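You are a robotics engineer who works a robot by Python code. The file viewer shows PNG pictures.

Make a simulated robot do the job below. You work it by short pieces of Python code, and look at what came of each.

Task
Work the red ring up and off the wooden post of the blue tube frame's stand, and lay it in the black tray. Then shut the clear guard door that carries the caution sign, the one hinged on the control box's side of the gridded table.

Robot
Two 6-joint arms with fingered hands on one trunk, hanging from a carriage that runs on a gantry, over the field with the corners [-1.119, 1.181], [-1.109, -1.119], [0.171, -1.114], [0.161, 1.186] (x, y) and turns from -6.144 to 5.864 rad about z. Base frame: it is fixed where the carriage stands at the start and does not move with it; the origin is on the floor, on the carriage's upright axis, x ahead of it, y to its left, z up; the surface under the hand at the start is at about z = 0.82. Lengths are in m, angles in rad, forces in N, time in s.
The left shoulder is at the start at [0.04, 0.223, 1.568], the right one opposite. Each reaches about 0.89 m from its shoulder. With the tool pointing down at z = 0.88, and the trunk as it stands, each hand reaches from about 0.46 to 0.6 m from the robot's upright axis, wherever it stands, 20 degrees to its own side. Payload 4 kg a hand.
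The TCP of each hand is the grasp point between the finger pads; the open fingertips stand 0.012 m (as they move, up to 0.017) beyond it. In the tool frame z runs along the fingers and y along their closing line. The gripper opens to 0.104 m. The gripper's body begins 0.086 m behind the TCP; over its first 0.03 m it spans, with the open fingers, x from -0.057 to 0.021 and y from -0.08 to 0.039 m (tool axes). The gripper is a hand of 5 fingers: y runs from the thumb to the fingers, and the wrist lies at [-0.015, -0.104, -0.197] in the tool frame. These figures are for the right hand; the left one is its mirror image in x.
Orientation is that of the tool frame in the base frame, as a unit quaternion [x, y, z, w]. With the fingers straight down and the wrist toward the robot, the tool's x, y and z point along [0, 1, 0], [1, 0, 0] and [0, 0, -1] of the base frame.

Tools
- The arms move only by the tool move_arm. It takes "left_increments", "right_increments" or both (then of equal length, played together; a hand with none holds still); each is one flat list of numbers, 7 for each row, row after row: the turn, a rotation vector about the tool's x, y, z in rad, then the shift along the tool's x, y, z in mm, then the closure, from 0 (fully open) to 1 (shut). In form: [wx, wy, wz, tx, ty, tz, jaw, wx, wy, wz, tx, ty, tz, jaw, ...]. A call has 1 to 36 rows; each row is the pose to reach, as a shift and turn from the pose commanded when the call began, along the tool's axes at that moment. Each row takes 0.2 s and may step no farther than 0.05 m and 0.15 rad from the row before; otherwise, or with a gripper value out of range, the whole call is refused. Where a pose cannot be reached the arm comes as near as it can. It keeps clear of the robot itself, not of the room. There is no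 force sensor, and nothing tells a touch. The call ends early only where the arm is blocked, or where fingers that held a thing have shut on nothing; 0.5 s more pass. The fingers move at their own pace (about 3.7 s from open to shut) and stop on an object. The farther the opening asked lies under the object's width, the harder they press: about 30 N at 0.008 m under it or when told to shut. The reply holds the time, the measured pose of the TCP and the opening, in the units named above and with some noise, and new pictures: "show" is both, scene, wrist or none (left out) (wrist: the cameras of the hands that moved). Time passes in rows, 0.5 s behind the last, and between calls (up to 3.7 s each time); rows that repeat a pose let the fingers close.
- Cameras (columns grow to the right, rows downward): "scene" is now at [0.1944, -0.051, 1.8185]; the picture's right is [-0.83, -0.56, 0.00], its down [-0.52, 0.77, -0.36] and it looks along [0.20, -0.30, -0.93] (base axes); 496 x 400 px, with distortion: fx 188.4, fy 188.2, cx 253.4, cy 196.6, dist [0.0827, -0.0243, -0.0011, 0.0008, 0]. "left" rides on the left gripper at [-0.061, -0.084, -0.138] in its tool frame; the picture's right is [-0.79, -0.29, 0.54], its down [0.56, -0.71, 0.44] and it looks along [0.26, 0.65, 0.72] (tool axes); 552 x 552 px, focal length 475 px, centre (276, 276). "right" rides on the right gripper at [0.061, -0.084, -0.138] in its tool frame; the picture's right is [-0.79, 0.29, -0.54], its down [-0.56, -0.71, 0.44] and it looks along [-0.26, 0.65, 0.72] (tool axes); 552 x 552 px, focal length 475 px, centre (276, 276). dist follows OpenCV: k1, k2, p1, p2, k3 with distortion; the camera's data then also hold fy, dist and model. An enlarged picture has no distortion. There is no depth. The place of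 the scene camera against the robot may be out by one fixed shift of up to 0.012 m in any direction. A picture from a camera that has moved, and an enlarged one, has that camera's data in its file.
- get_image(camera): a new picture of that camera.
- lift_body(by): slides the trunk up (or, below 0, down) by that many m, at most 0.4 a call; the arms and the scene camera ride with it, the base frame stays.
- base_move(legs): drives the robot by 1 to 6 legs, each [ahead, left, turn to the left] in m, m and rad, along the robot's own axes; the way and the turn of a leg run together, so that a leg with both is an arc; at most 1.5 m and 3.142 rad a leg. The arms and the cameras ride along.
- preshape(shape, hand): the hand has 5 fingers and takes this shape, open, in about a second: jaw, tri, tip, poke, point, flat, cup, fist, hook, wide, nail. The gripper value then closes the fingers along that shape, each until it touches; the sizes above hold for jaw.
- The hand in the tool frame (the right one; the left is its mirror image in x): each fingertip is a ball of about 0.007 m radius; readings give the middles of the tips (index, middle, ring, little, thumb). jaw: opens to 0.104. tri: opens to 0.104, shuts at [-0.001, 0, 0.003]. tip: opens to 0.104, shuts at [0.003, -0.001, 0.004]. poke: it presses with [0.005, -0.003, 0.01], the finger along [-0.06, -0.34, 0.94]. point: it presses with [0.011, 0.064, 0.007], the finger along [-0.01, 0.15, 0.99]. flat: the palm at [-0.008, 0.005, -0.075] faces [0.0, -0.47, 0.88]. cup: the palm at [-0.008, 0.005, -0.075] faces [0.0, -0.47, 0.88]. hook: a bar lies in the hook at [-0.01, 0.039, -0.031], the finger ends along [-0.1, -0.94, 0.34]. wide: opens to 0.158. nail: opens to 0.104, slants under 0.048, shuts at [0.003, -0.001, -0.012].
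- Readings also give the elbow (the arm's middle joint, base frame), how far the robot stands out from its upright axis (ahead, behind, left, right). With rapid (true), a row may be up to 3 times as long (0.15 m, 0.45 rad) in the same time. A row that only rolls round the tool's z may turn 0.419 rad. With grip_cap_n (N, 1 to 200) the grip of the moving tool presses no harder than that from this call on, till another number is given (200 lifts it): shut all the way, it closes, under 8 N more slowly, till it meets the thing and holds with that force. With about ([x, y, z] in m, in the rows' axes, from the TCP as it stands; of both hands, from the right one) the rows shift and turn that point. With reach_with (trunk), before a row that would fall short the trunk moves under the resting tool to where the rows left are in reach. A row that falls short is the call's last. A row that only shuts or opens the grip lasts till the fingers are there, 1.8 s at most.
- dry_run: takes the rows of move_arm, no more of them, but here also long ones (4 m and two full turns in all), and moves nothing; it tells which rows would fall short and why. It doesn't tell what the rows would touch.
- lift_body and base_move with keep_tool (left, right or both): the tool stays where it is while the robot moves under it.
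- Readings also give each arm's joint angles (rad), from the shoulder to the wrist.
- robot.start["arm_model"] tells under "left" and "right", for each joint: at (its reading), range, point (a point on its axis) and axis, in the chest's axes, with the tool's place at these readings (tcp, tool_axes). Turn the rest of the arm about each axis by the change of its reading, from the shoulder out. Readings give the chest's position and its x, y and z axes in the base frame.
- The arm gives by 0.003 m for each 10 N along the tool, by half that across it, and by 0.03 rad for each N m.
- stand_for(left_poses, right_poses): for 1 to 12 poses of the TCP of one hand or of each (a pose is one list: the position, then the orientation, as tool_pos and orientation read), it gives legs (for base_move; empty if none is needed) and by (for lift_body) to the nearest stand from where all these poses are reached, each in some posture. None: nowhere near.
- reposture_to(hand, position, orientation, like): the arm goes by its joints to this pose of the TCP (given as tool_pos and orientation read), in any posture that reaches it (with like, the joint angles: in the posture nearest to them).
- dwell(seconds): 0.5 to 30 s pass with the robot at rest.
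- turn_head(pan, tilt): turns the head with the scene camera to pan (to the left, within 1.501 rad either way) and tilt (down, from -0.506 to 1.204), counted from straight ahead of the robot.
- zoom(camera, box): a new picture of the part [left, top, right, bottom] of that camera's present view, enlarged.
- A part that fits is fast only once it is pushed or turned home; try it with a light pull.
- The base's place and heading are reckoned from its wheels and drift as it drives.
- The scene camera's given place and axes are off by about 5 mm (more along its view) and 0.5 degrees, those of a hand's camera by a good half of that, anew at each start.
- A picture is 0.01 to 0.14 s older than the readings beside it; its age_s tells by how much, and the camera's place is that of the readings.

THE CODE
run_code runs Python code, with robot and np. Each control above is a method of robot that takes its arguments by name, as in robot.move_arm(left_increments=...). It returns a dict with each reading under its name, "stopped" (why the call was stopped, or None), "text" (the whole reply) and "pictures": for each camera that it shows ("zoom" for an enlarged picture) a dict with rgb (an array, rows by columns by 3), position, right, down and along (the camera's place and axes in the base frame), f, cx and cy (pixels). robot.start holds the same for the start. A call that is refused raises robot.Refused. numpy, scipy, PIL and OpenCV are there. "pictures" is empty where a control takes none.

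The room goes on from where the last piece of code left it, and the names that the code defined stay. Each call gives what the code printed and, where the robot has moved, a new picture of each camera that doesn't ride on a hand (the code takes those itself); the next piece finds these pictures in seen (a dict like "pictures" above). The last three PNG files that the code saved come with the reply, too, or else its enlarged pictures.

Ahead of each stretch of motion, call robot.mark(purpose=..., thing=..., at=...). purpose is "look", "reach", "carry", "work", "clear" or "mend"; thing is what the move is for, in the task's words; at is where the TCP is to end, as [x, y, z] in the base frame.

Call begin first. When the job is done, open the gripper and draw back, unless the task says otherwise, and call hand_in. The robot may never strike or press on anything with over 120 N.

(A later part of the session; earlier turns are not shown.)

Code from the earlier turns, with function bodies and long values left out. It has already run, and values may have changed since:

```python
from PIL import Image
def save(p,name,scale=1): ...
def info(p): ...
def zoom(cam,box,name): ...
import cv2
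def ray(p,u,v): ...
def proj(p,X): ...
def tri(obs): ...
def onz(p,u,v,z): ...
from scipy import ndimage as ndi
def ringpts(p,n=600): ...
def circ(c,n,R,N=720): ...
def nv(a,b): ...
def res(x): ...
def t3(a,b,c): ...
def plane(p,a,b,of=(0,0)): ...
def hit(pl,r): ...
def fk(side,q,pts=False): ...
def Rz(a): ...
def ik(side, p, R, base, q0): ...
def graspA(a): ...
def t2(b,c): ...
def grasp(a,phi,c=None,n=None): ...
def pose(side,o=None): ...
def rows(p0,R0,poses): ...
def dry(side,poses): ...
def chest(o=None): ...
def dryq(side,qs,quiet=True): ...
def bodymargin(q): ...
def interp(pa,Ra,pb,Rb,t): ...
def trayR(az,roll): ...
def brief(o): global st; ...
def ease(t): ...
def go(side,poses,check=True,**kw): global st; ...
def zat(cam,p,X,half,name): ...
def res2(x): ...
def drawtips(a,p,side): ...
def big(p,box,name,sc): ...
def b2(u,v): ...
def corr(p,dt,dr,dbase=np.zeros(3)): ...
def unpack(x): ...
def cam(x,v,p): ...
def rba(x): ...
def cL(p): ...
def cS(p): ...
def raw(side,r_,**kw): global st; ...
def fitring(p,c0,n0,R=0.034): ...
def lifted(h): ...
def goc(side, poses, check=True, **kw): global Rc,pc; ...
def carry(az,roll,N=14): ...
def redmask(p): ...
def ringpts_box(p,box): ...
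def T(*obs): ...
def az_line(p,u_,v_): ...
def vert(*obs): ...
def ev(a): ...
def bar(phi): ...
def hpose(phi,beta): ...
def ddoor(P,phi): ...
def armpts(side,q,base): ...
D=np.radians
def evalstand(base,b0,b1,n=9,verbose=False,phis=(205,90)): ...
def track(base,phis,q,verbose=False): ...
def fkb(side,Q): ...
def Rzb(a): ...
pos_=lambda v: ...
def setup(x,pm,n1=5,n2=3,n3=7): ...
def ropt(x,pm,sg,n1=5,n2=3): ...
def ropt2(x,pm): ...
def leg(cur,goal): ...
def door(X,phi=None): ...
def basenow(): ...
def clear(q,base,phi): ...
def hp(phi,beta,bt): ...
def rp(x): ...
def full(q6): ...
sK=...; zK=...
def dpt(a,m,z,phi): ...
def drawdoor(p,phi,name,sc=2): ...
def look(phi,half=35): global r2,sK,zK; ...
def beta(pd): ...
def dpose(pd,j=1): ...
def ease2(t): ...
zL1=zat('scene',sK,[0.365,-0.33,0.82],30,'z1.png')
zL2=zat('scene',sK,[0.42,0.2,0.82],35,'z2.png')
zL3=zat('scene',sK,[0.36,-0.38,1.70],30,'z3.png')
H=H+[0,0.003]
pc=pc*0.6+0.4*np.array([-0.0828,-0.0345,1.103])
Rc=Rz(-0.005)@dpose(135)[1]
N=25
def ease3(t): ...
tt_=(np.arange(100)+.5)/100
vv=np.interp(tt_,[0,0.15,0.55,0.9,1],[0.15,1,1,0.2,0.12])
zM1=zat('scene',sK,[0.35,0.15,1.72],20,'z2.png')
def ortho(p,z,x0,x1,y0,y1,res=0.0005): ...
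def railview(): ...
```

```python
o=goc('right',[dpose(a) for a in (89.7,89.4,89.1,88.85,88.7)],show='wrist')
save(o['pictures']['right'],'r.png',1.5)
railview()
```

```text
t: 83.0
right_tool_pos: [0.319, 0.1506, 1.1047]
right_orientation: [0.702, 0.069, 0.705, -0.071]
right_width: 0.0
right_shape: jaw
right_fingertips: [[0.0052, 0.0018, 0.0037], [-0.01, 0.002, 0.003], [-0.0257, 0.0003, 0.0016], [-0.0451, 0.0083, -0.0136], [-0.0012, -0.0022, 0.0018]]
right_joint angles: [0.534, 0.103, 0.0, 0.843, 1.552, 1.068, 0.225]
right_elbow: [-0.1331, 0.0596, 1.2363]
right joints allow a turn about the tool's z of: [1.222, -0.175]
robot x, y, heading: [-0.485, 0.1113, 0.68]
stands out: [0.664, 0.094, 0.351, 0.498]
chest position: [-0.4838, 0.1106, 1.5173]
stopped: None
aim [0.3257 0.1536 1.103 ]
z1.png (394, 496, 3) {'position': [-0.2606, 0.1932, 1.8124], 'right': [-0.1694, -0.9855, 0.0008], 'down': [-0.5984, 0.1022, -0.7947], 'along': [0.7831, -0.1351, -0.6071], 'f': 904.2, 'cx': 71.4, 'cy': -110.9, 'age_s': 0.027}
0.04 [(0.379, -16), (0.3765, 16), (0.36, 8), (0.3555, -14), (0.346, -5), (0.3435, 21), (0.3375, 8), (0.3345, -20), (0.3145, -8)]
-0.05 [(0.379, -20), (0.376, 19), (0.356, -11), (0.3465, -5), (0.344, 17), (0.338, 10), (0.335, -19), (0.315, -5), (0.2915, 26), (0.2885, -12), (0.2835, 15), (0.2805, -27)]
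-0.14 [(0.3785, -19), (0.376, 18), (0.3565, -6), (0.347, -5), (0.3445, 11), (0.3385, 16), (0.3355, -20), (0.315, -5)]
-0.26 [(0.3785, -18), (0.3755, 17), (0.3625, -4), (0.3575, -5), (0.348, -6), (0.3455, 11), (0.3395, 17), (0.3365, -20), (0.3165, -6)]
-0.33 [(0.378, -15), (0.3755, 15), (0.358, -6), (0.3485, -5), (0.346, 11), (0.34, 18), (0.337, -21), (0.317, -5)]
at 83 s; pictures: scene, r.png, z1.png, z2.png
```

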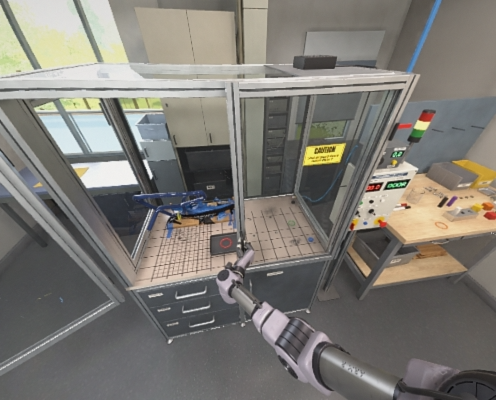

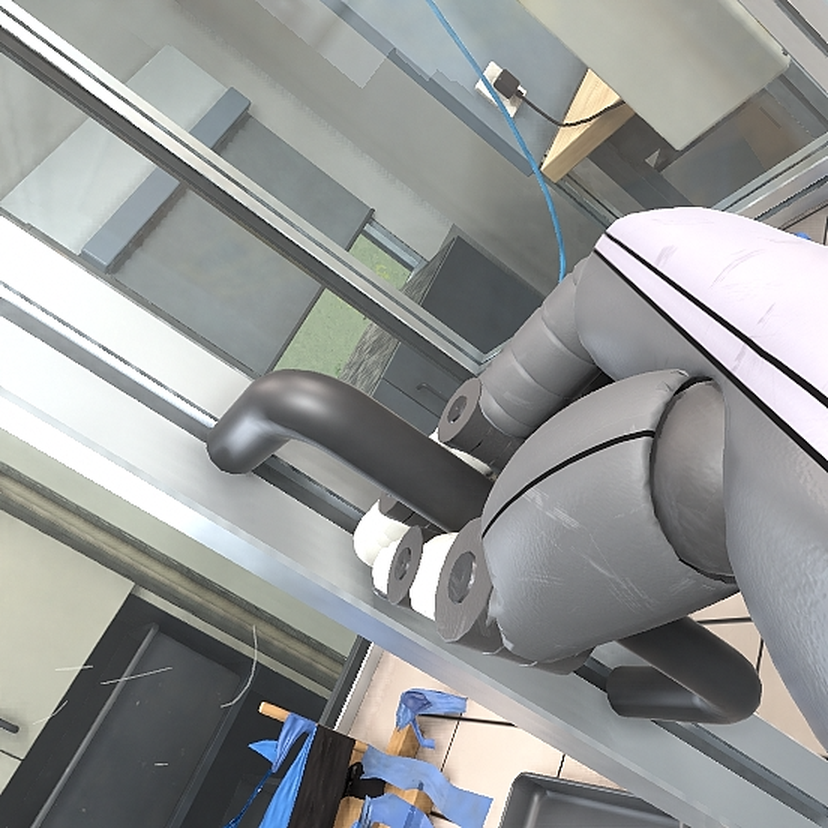

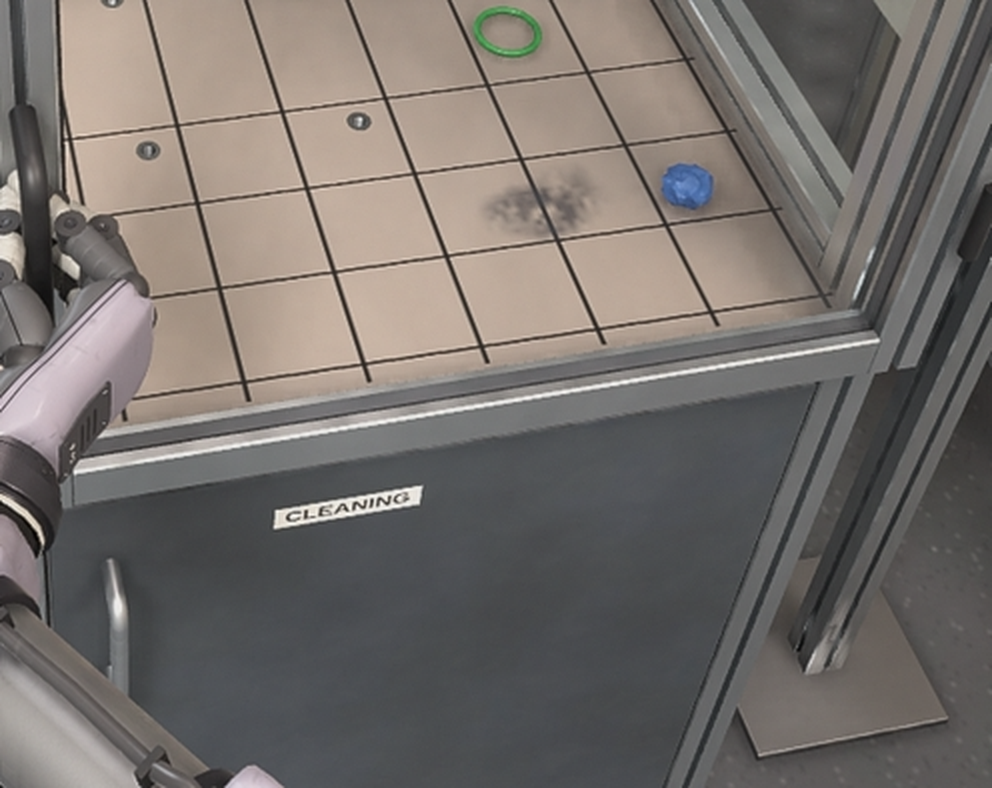

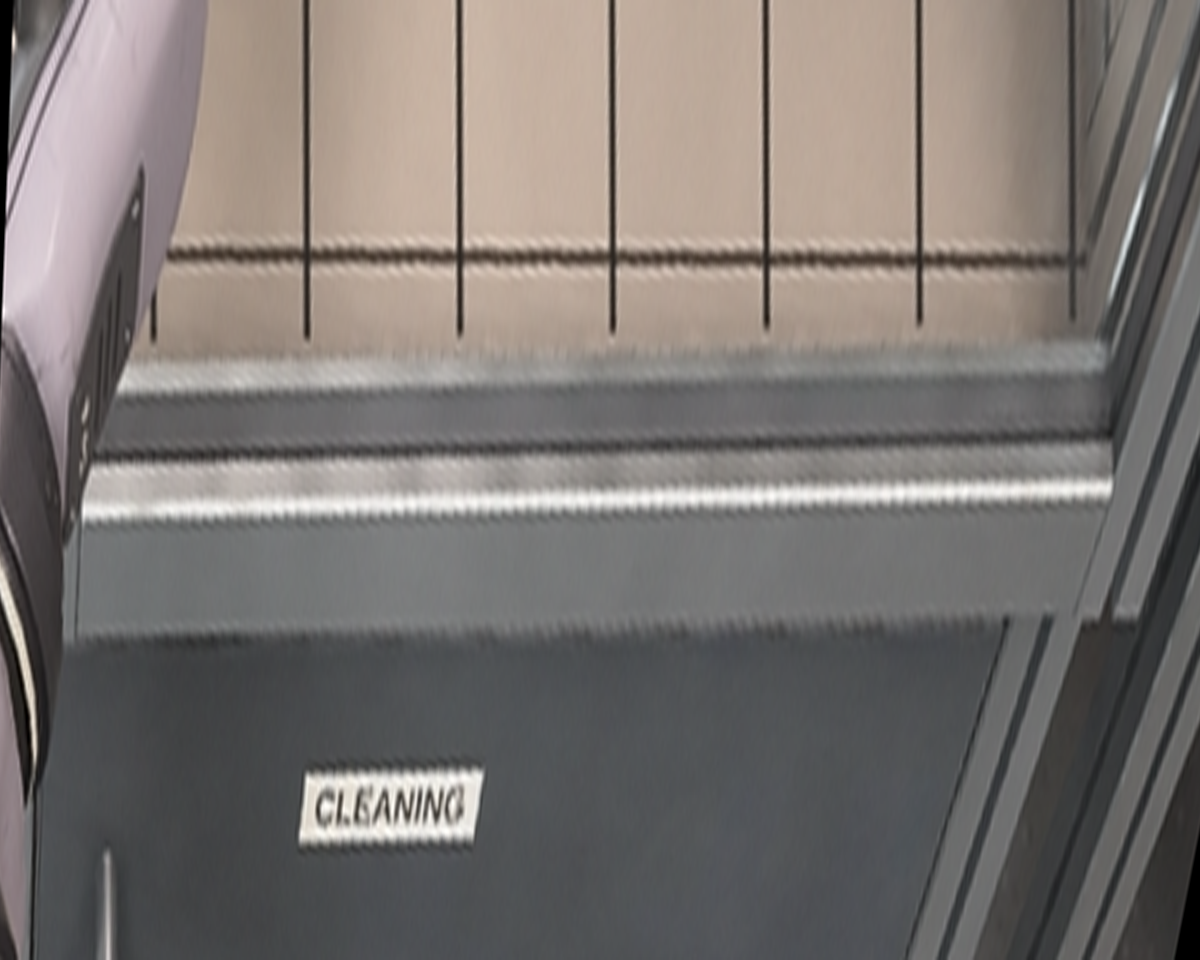

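```python
for p,yl in ((zL2,(0.34,0.26,0.18,0.11,0.05)),(zL1,(-0.19,-0.26,-0.33))):
    im,xs,ys=ortho(cS(p),0.833,0.30,0.40,-0.43,0.40);g=im.astype(float).mean(2)
    for y_ in yl:
        j=np.argmin(abs(ys-y_));pr=ndi.gaussian_filter1d(np.median(g[:,j-25:j+25],1),2,order=1)
        pk=[i for i in range(1,len(pr)-1) if abs(pr[i])>4 and abs(pr[i])>=abs(pr[i-1]) and abs(pr[i])>abs(pr[i+1])]
        print(y_,[(round(float(xs[i]),4),int(pr[i])) for i in pk])
zM1=zat('scene',sK,[0.35,0.15,1.72],20,'z2.png');save(zM1,'z2.png',2)
```

```text
0.34 [(0.399, 18), (0.3795, -28), (0.376, 22), (0.3355, -16), (0.325, 11), (0.3225, -13), (0.315, -10), (0.3125, 9), (0.31, -7)]
0.26 [(0.3795, -24), (0.377, 24), (0.336, -17), (0.3255, 10), (0.323, -14), (0.3155, -8), (0.313, 7), (0.3105, -5)]
0.18 [(0.379, -24), (0.3765, 24), (0.338, -15)]
0.11 [(0.379, -24), (0.3765, 24), (0.3375, -16), (0.327, 9), (0.3245, -14), (0.3165, -8), (0.3145, 4)]
0.05 [(0.379, -23), (0.3765, 23), (0.338, -16), (0.3275, 9), (0.325, -14), (0.317, -6)]
-0.19 [(0.378, -22), (0.3755, 22), (0.3395, -15), (0.329, 13), (0.3265, -16), (0.319, -7), (0.3165, 7), (0.314, -5)]
-0.26 [(0.378, -22), (0.3755, 22), (0.34, -14), (0.329, 15), (0.327, -16), (0.3195, -7), (0.317, 7), (0.3145, -5)]
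-0.33 [(0.378, -16), (0.375, 17), (0.341, -9), (0.332, -8), (0.3295, 13), (0.327, -4), (0.3195, -10), (0.317, 4)]
z2.png (394, 496, 3) {'position': [-0.2606, 0.1932, 1.8124], 'right': [-0.1694, -0.9855, 0.0008], 'down': [-0.5984, 0.1022, -0.7947], 'along': [0.7831, -0.1351, -0.6071], 'f': 2385.9, 'cx': 526.1, 'cy': 1501.0, 'age_s': 0.027}
at 83 s; pictures: z2.png
```

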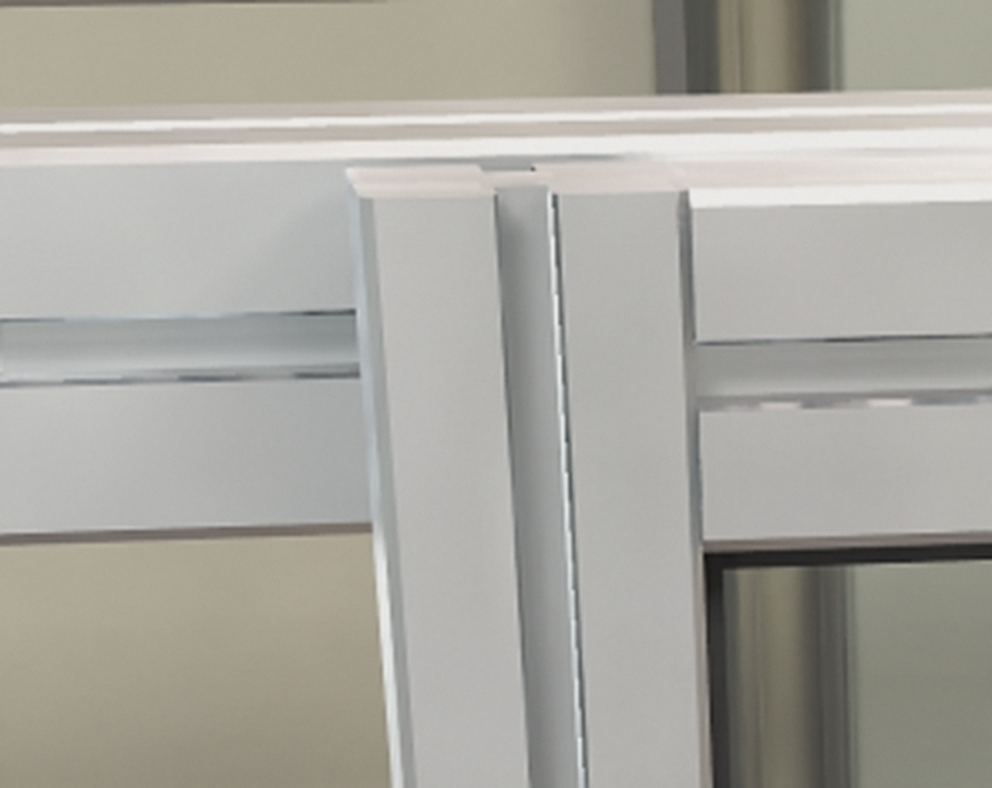

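```python
p_=pc.copy();back=np.array([-1.,0,0]);zt_=Rc[:,2].copy()
robot.mark(purpose='clear',thing='clear guard door',at=[float(v) for v in p_+0.013*back-0.17*zt_])
o=goc('right',[(p_+b*back,Rc,j) for b,j in [(0.004,0.94),(0.007,0.87),(0.008,0.8),(0.009,0.74),(0.010,0.68),(0.013,0.62)]],show='wrist')
save(o['pictures']['right'],'r.png',1.5)
```

```text
t: 85.5
right_tool_pos: [0.3135, 0.1518, 1.1041]
right_orientation: [0.704, 0.071, 0.703, -0.071]
right_width: 0.0423
right_shape: jaw
right_fingertips: [[0.0083, 0.0313, 0.0033], [-0.0101, 0.0278, 0.0045], [-0.0282, 0.0269, 0.0007], [-0.0493, 0.0265, -0.0123], [0.0004, -0.028, 0.0032]]
right_joint angles: [0.494, 0.099, 0.0, 0.913, 1.571, 1.068, 0.183]
right_elbow: [-0.1425, 0.051, 1.2308]
right joints allow a turn about the tool's z of: [1.222, -0.349]
robot x, y, heading: [-0.4848, 0.1113, 0.68]
stands out: [0.673, 0.094, 0.35, 0.51]
chest position: [-0.4833, 0.1107, 1.5164]
stopped: None
aim [0.3127 0.1536 1.103 ]
at 85 s; pictures: scene, r.png
```

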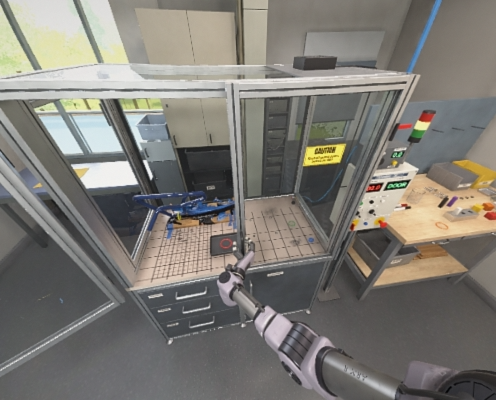

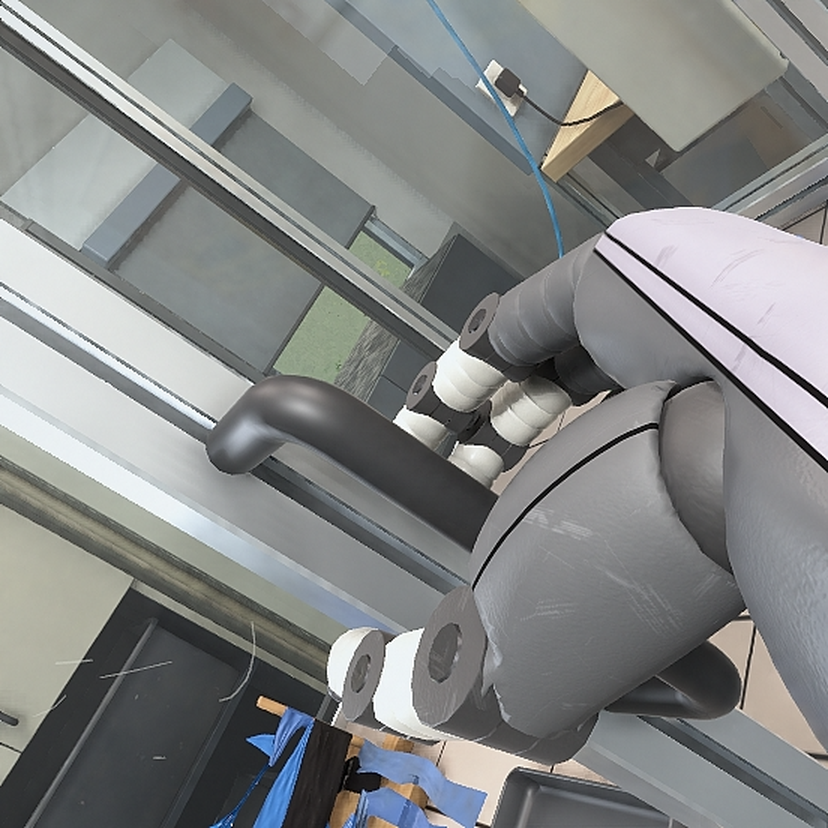

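```python
N=11;rr=[];ll=[]
for i in range(N):
    t=(i+1)/N;rr+=[0,0,0,0,0,-170*float(ease2(t)),0.62*(1-t)];ll+=[0,0,0,0,0,0,0.5*(1-t)]
d=robot.dry_run(left_increments=ll,right_increments=rr);print(d['text'].split('\n')[0])
if not d.get('right hand would fall short'):
    o=robot.move_arm(left_increments=ll,right_increments=rr);brief(o)
railview()
zz1=zoom('scene',[120,170,270,290],'z2.png');save(zz1,'z2.png',2)
sZ=robot.get_image(camera='scene')['pictures']['scene'];save(sZ,'z3.png',2.5)
```

```text
every row is in reach
t: 88.2
left_tool_pos: [-0.2492, 0.6595, 1.2538]
left_orientation: [0.283, 0.958, -0.034, -0.01]
left_width: 0.098
left_fingertips: [[-0.0106, 0.0569, 0.0039], [0.0092, 0.0589, 0.0045], [0.0262, -0.0067, -0.0552], [0.0422, -0.0109, -0.0622], [0.0008, -0.0595, 0.0016]]
left_joint angles: [0.494, -0.065, 0.0, 1.976, -0.246, -1.906, 0.182]
left_elbow: [-0.4298, 0.4092, 1.228]
right_tool_pos: [0.1466, 0.118, 1.103]
right_orientation: [0.704, 0.071, 0.703, -0.072]
right_width: 0.095
right_fingertips: [[0.0097, 0.0539, 0.0037], [-0.0103, 0.0543, 0.0043], [-0.0314, 0.0546, 0.0], [-0.0539, 0.0499, -0.0161], [0.0003, -0.0558, 0.0034]]
right_joint angles: [-0.044, -0.049, 0.0, 1.642, 1.538, 1.119, -0.033]
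right_elbow: [-0.309, -0.0148, 1.1708]
left joints allow a turn about the tool's z of: [1.571, -1.047]
right joints allow a turn about the tool's z of: [1.396, -3.491]
trunk travel left (down, up): [-0.69, 0.11]
robot x, y, heading: [-0.4848, 0.1114, 0.68]
stands out: [0.6, 0.094, 0.35, 0.449]
chest position: [-0.4833, 0.1106, 1.5164]
head pan, tilt: [-0.848, 0.651]
stopped: None
z1.png (394, 496, 3) {'position': [-0.2597, 0.1934, 1.8128], 'right': [-0.1693, -0.9856, 0.0], 'down': [-0.597, 0.1026, -0.7957], 'along': [0.7842, -0.1347, -0.6057], 'f': 912.8, 'cx': 69.7, 'cy': -116.2, 'age_s': 0.043}
0.04 [(0.379, -20), (0.376, 19), (0.36, 5), (0.355, -14), (0.346, -6), (0.343, 20), (0.337, 7), (0.334, -19), (0.314, -6)]
-0.05 [(0.3785, -20), (0.376, 19), (0.356, -11), (0.3465, -5), (0.344, 17), (0.3375, 10), (0.335, -20), (0.315, -6), (0.2915, 27), (0.289, -12), (0.2835, 16), (0.2805, -27)]
-0.14 [(0.3785, -19), (0.3755, 18), (0.3565, -6), (0.347, -5), (0.3445, 11), (0.3385, 16), (0.3355, -20), (0.315, -6)]
-0.26 [(0.378, -18), (0.3755, 18), (0.3575, -5), (0.348, -6), (0.345, 11), (0.3395, 17), (0.3365, -20), (0.3165, -6)]
-0.33 [(0.378, -15), (0.3755, 15), (0.358, -6), (0.3485, -5), (0.3455, 10), (0.34, 18), (0.337, -21), (0.317, -5)]
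z2.png (394, 496, 3) {'position': [-0.2597, 0.1934, 1.8128], 'right': [-0.1693, -0.9856, 0.0], 'down': [-0.597, 0.1026, -0.7957], 'along': [0.7842, -0.1347, -0.6057], 'f': 626.7, 'cx': 435.1, 'cy': 88.4, 'age_s': 0.038}
at 89 s; pictures: scene, z1.png, z2.png, z3.png
```

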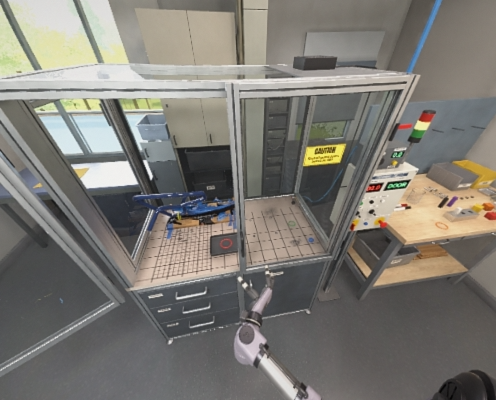

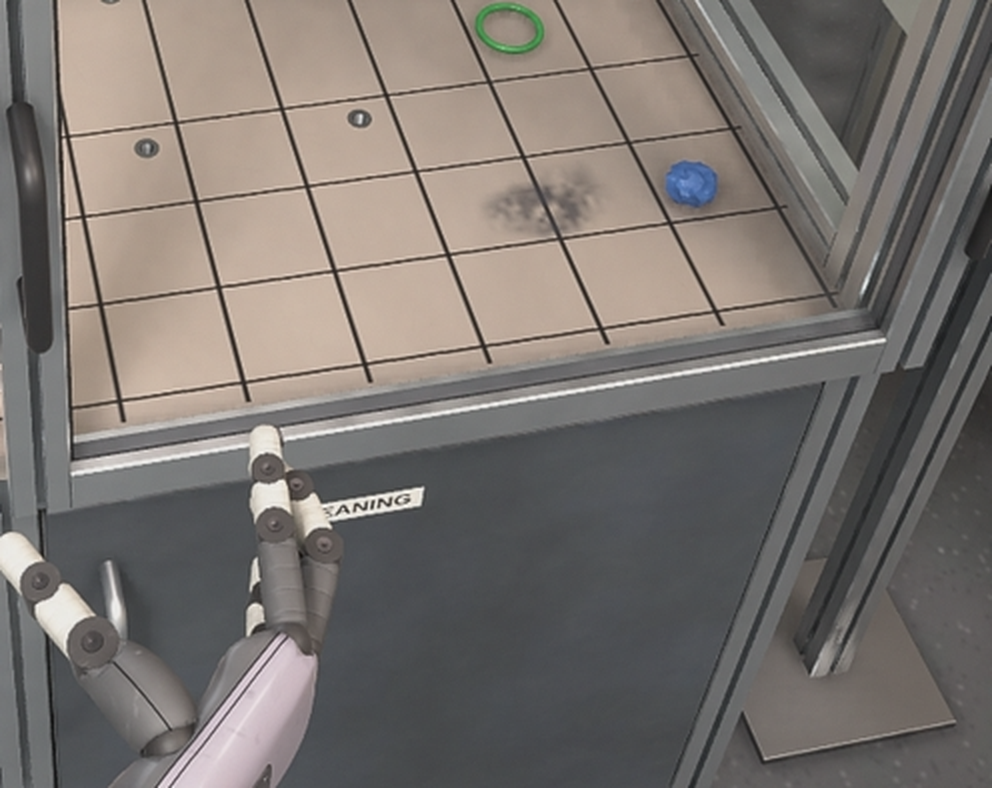

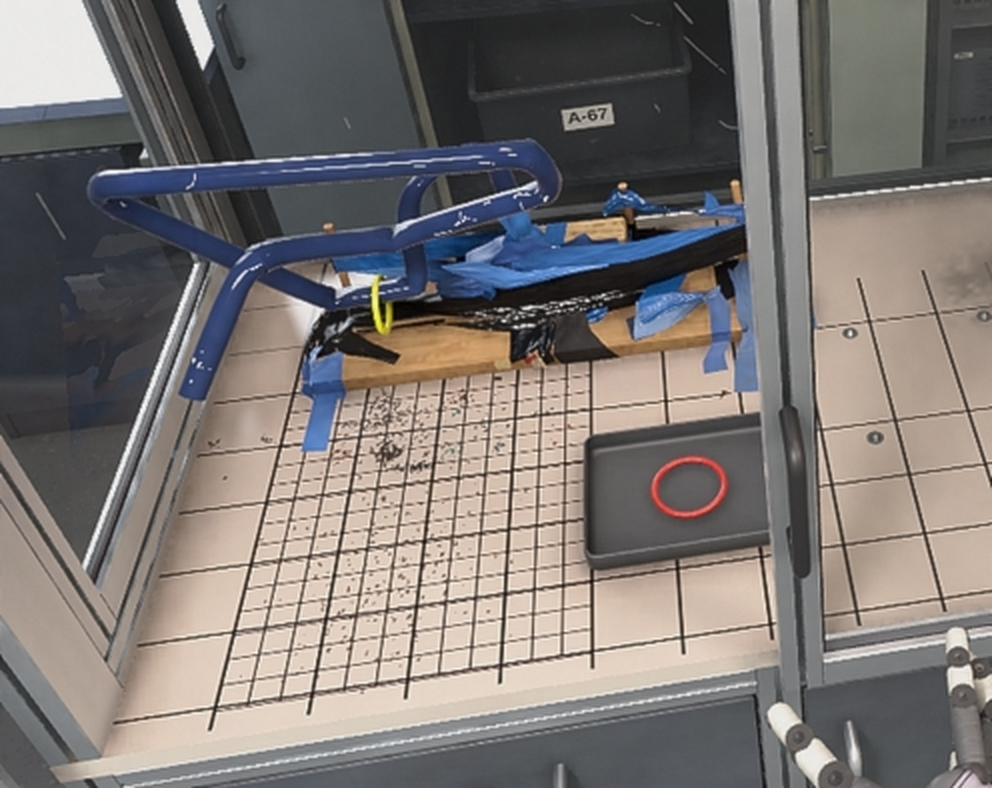

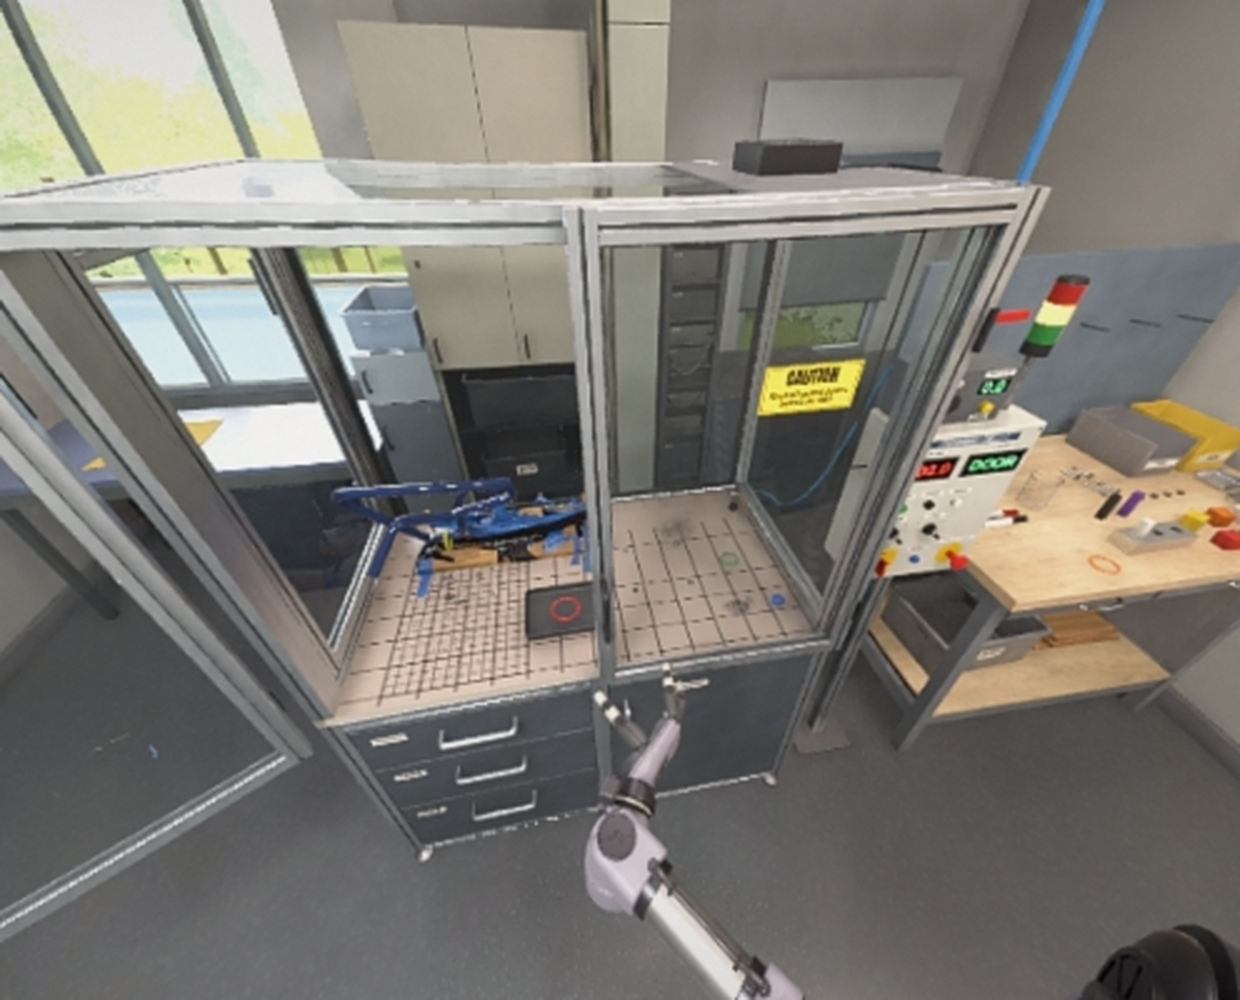

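```python
zz2=zoom('scene',[335,145,450,237],'z1.png');save(zz2,'z1.png',2)
```

```text
z1.png (394, 496, 3) {'position': [-0.2597, 0.1934, 1.8128], 'right': [-0.1693, -0.9856, 0.0], 'down': [-0.597, 0.1026, -0.7957], 'along': [0.7842, -0.1347, -0.6057], 'f': 822.1, 'cx': -331.3, 'cy': 220.5, 'age_s': 0.032}
at 91 s; pictures: z1.png
```

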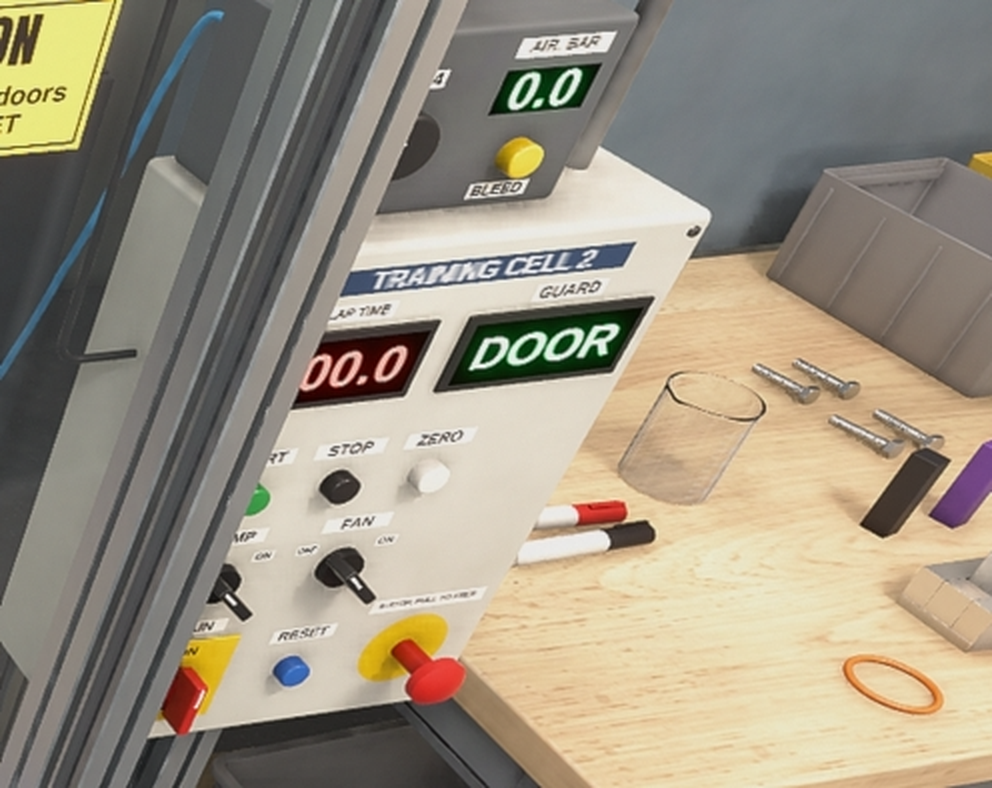

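Request:
hand_in()

```text
Handed in.
```

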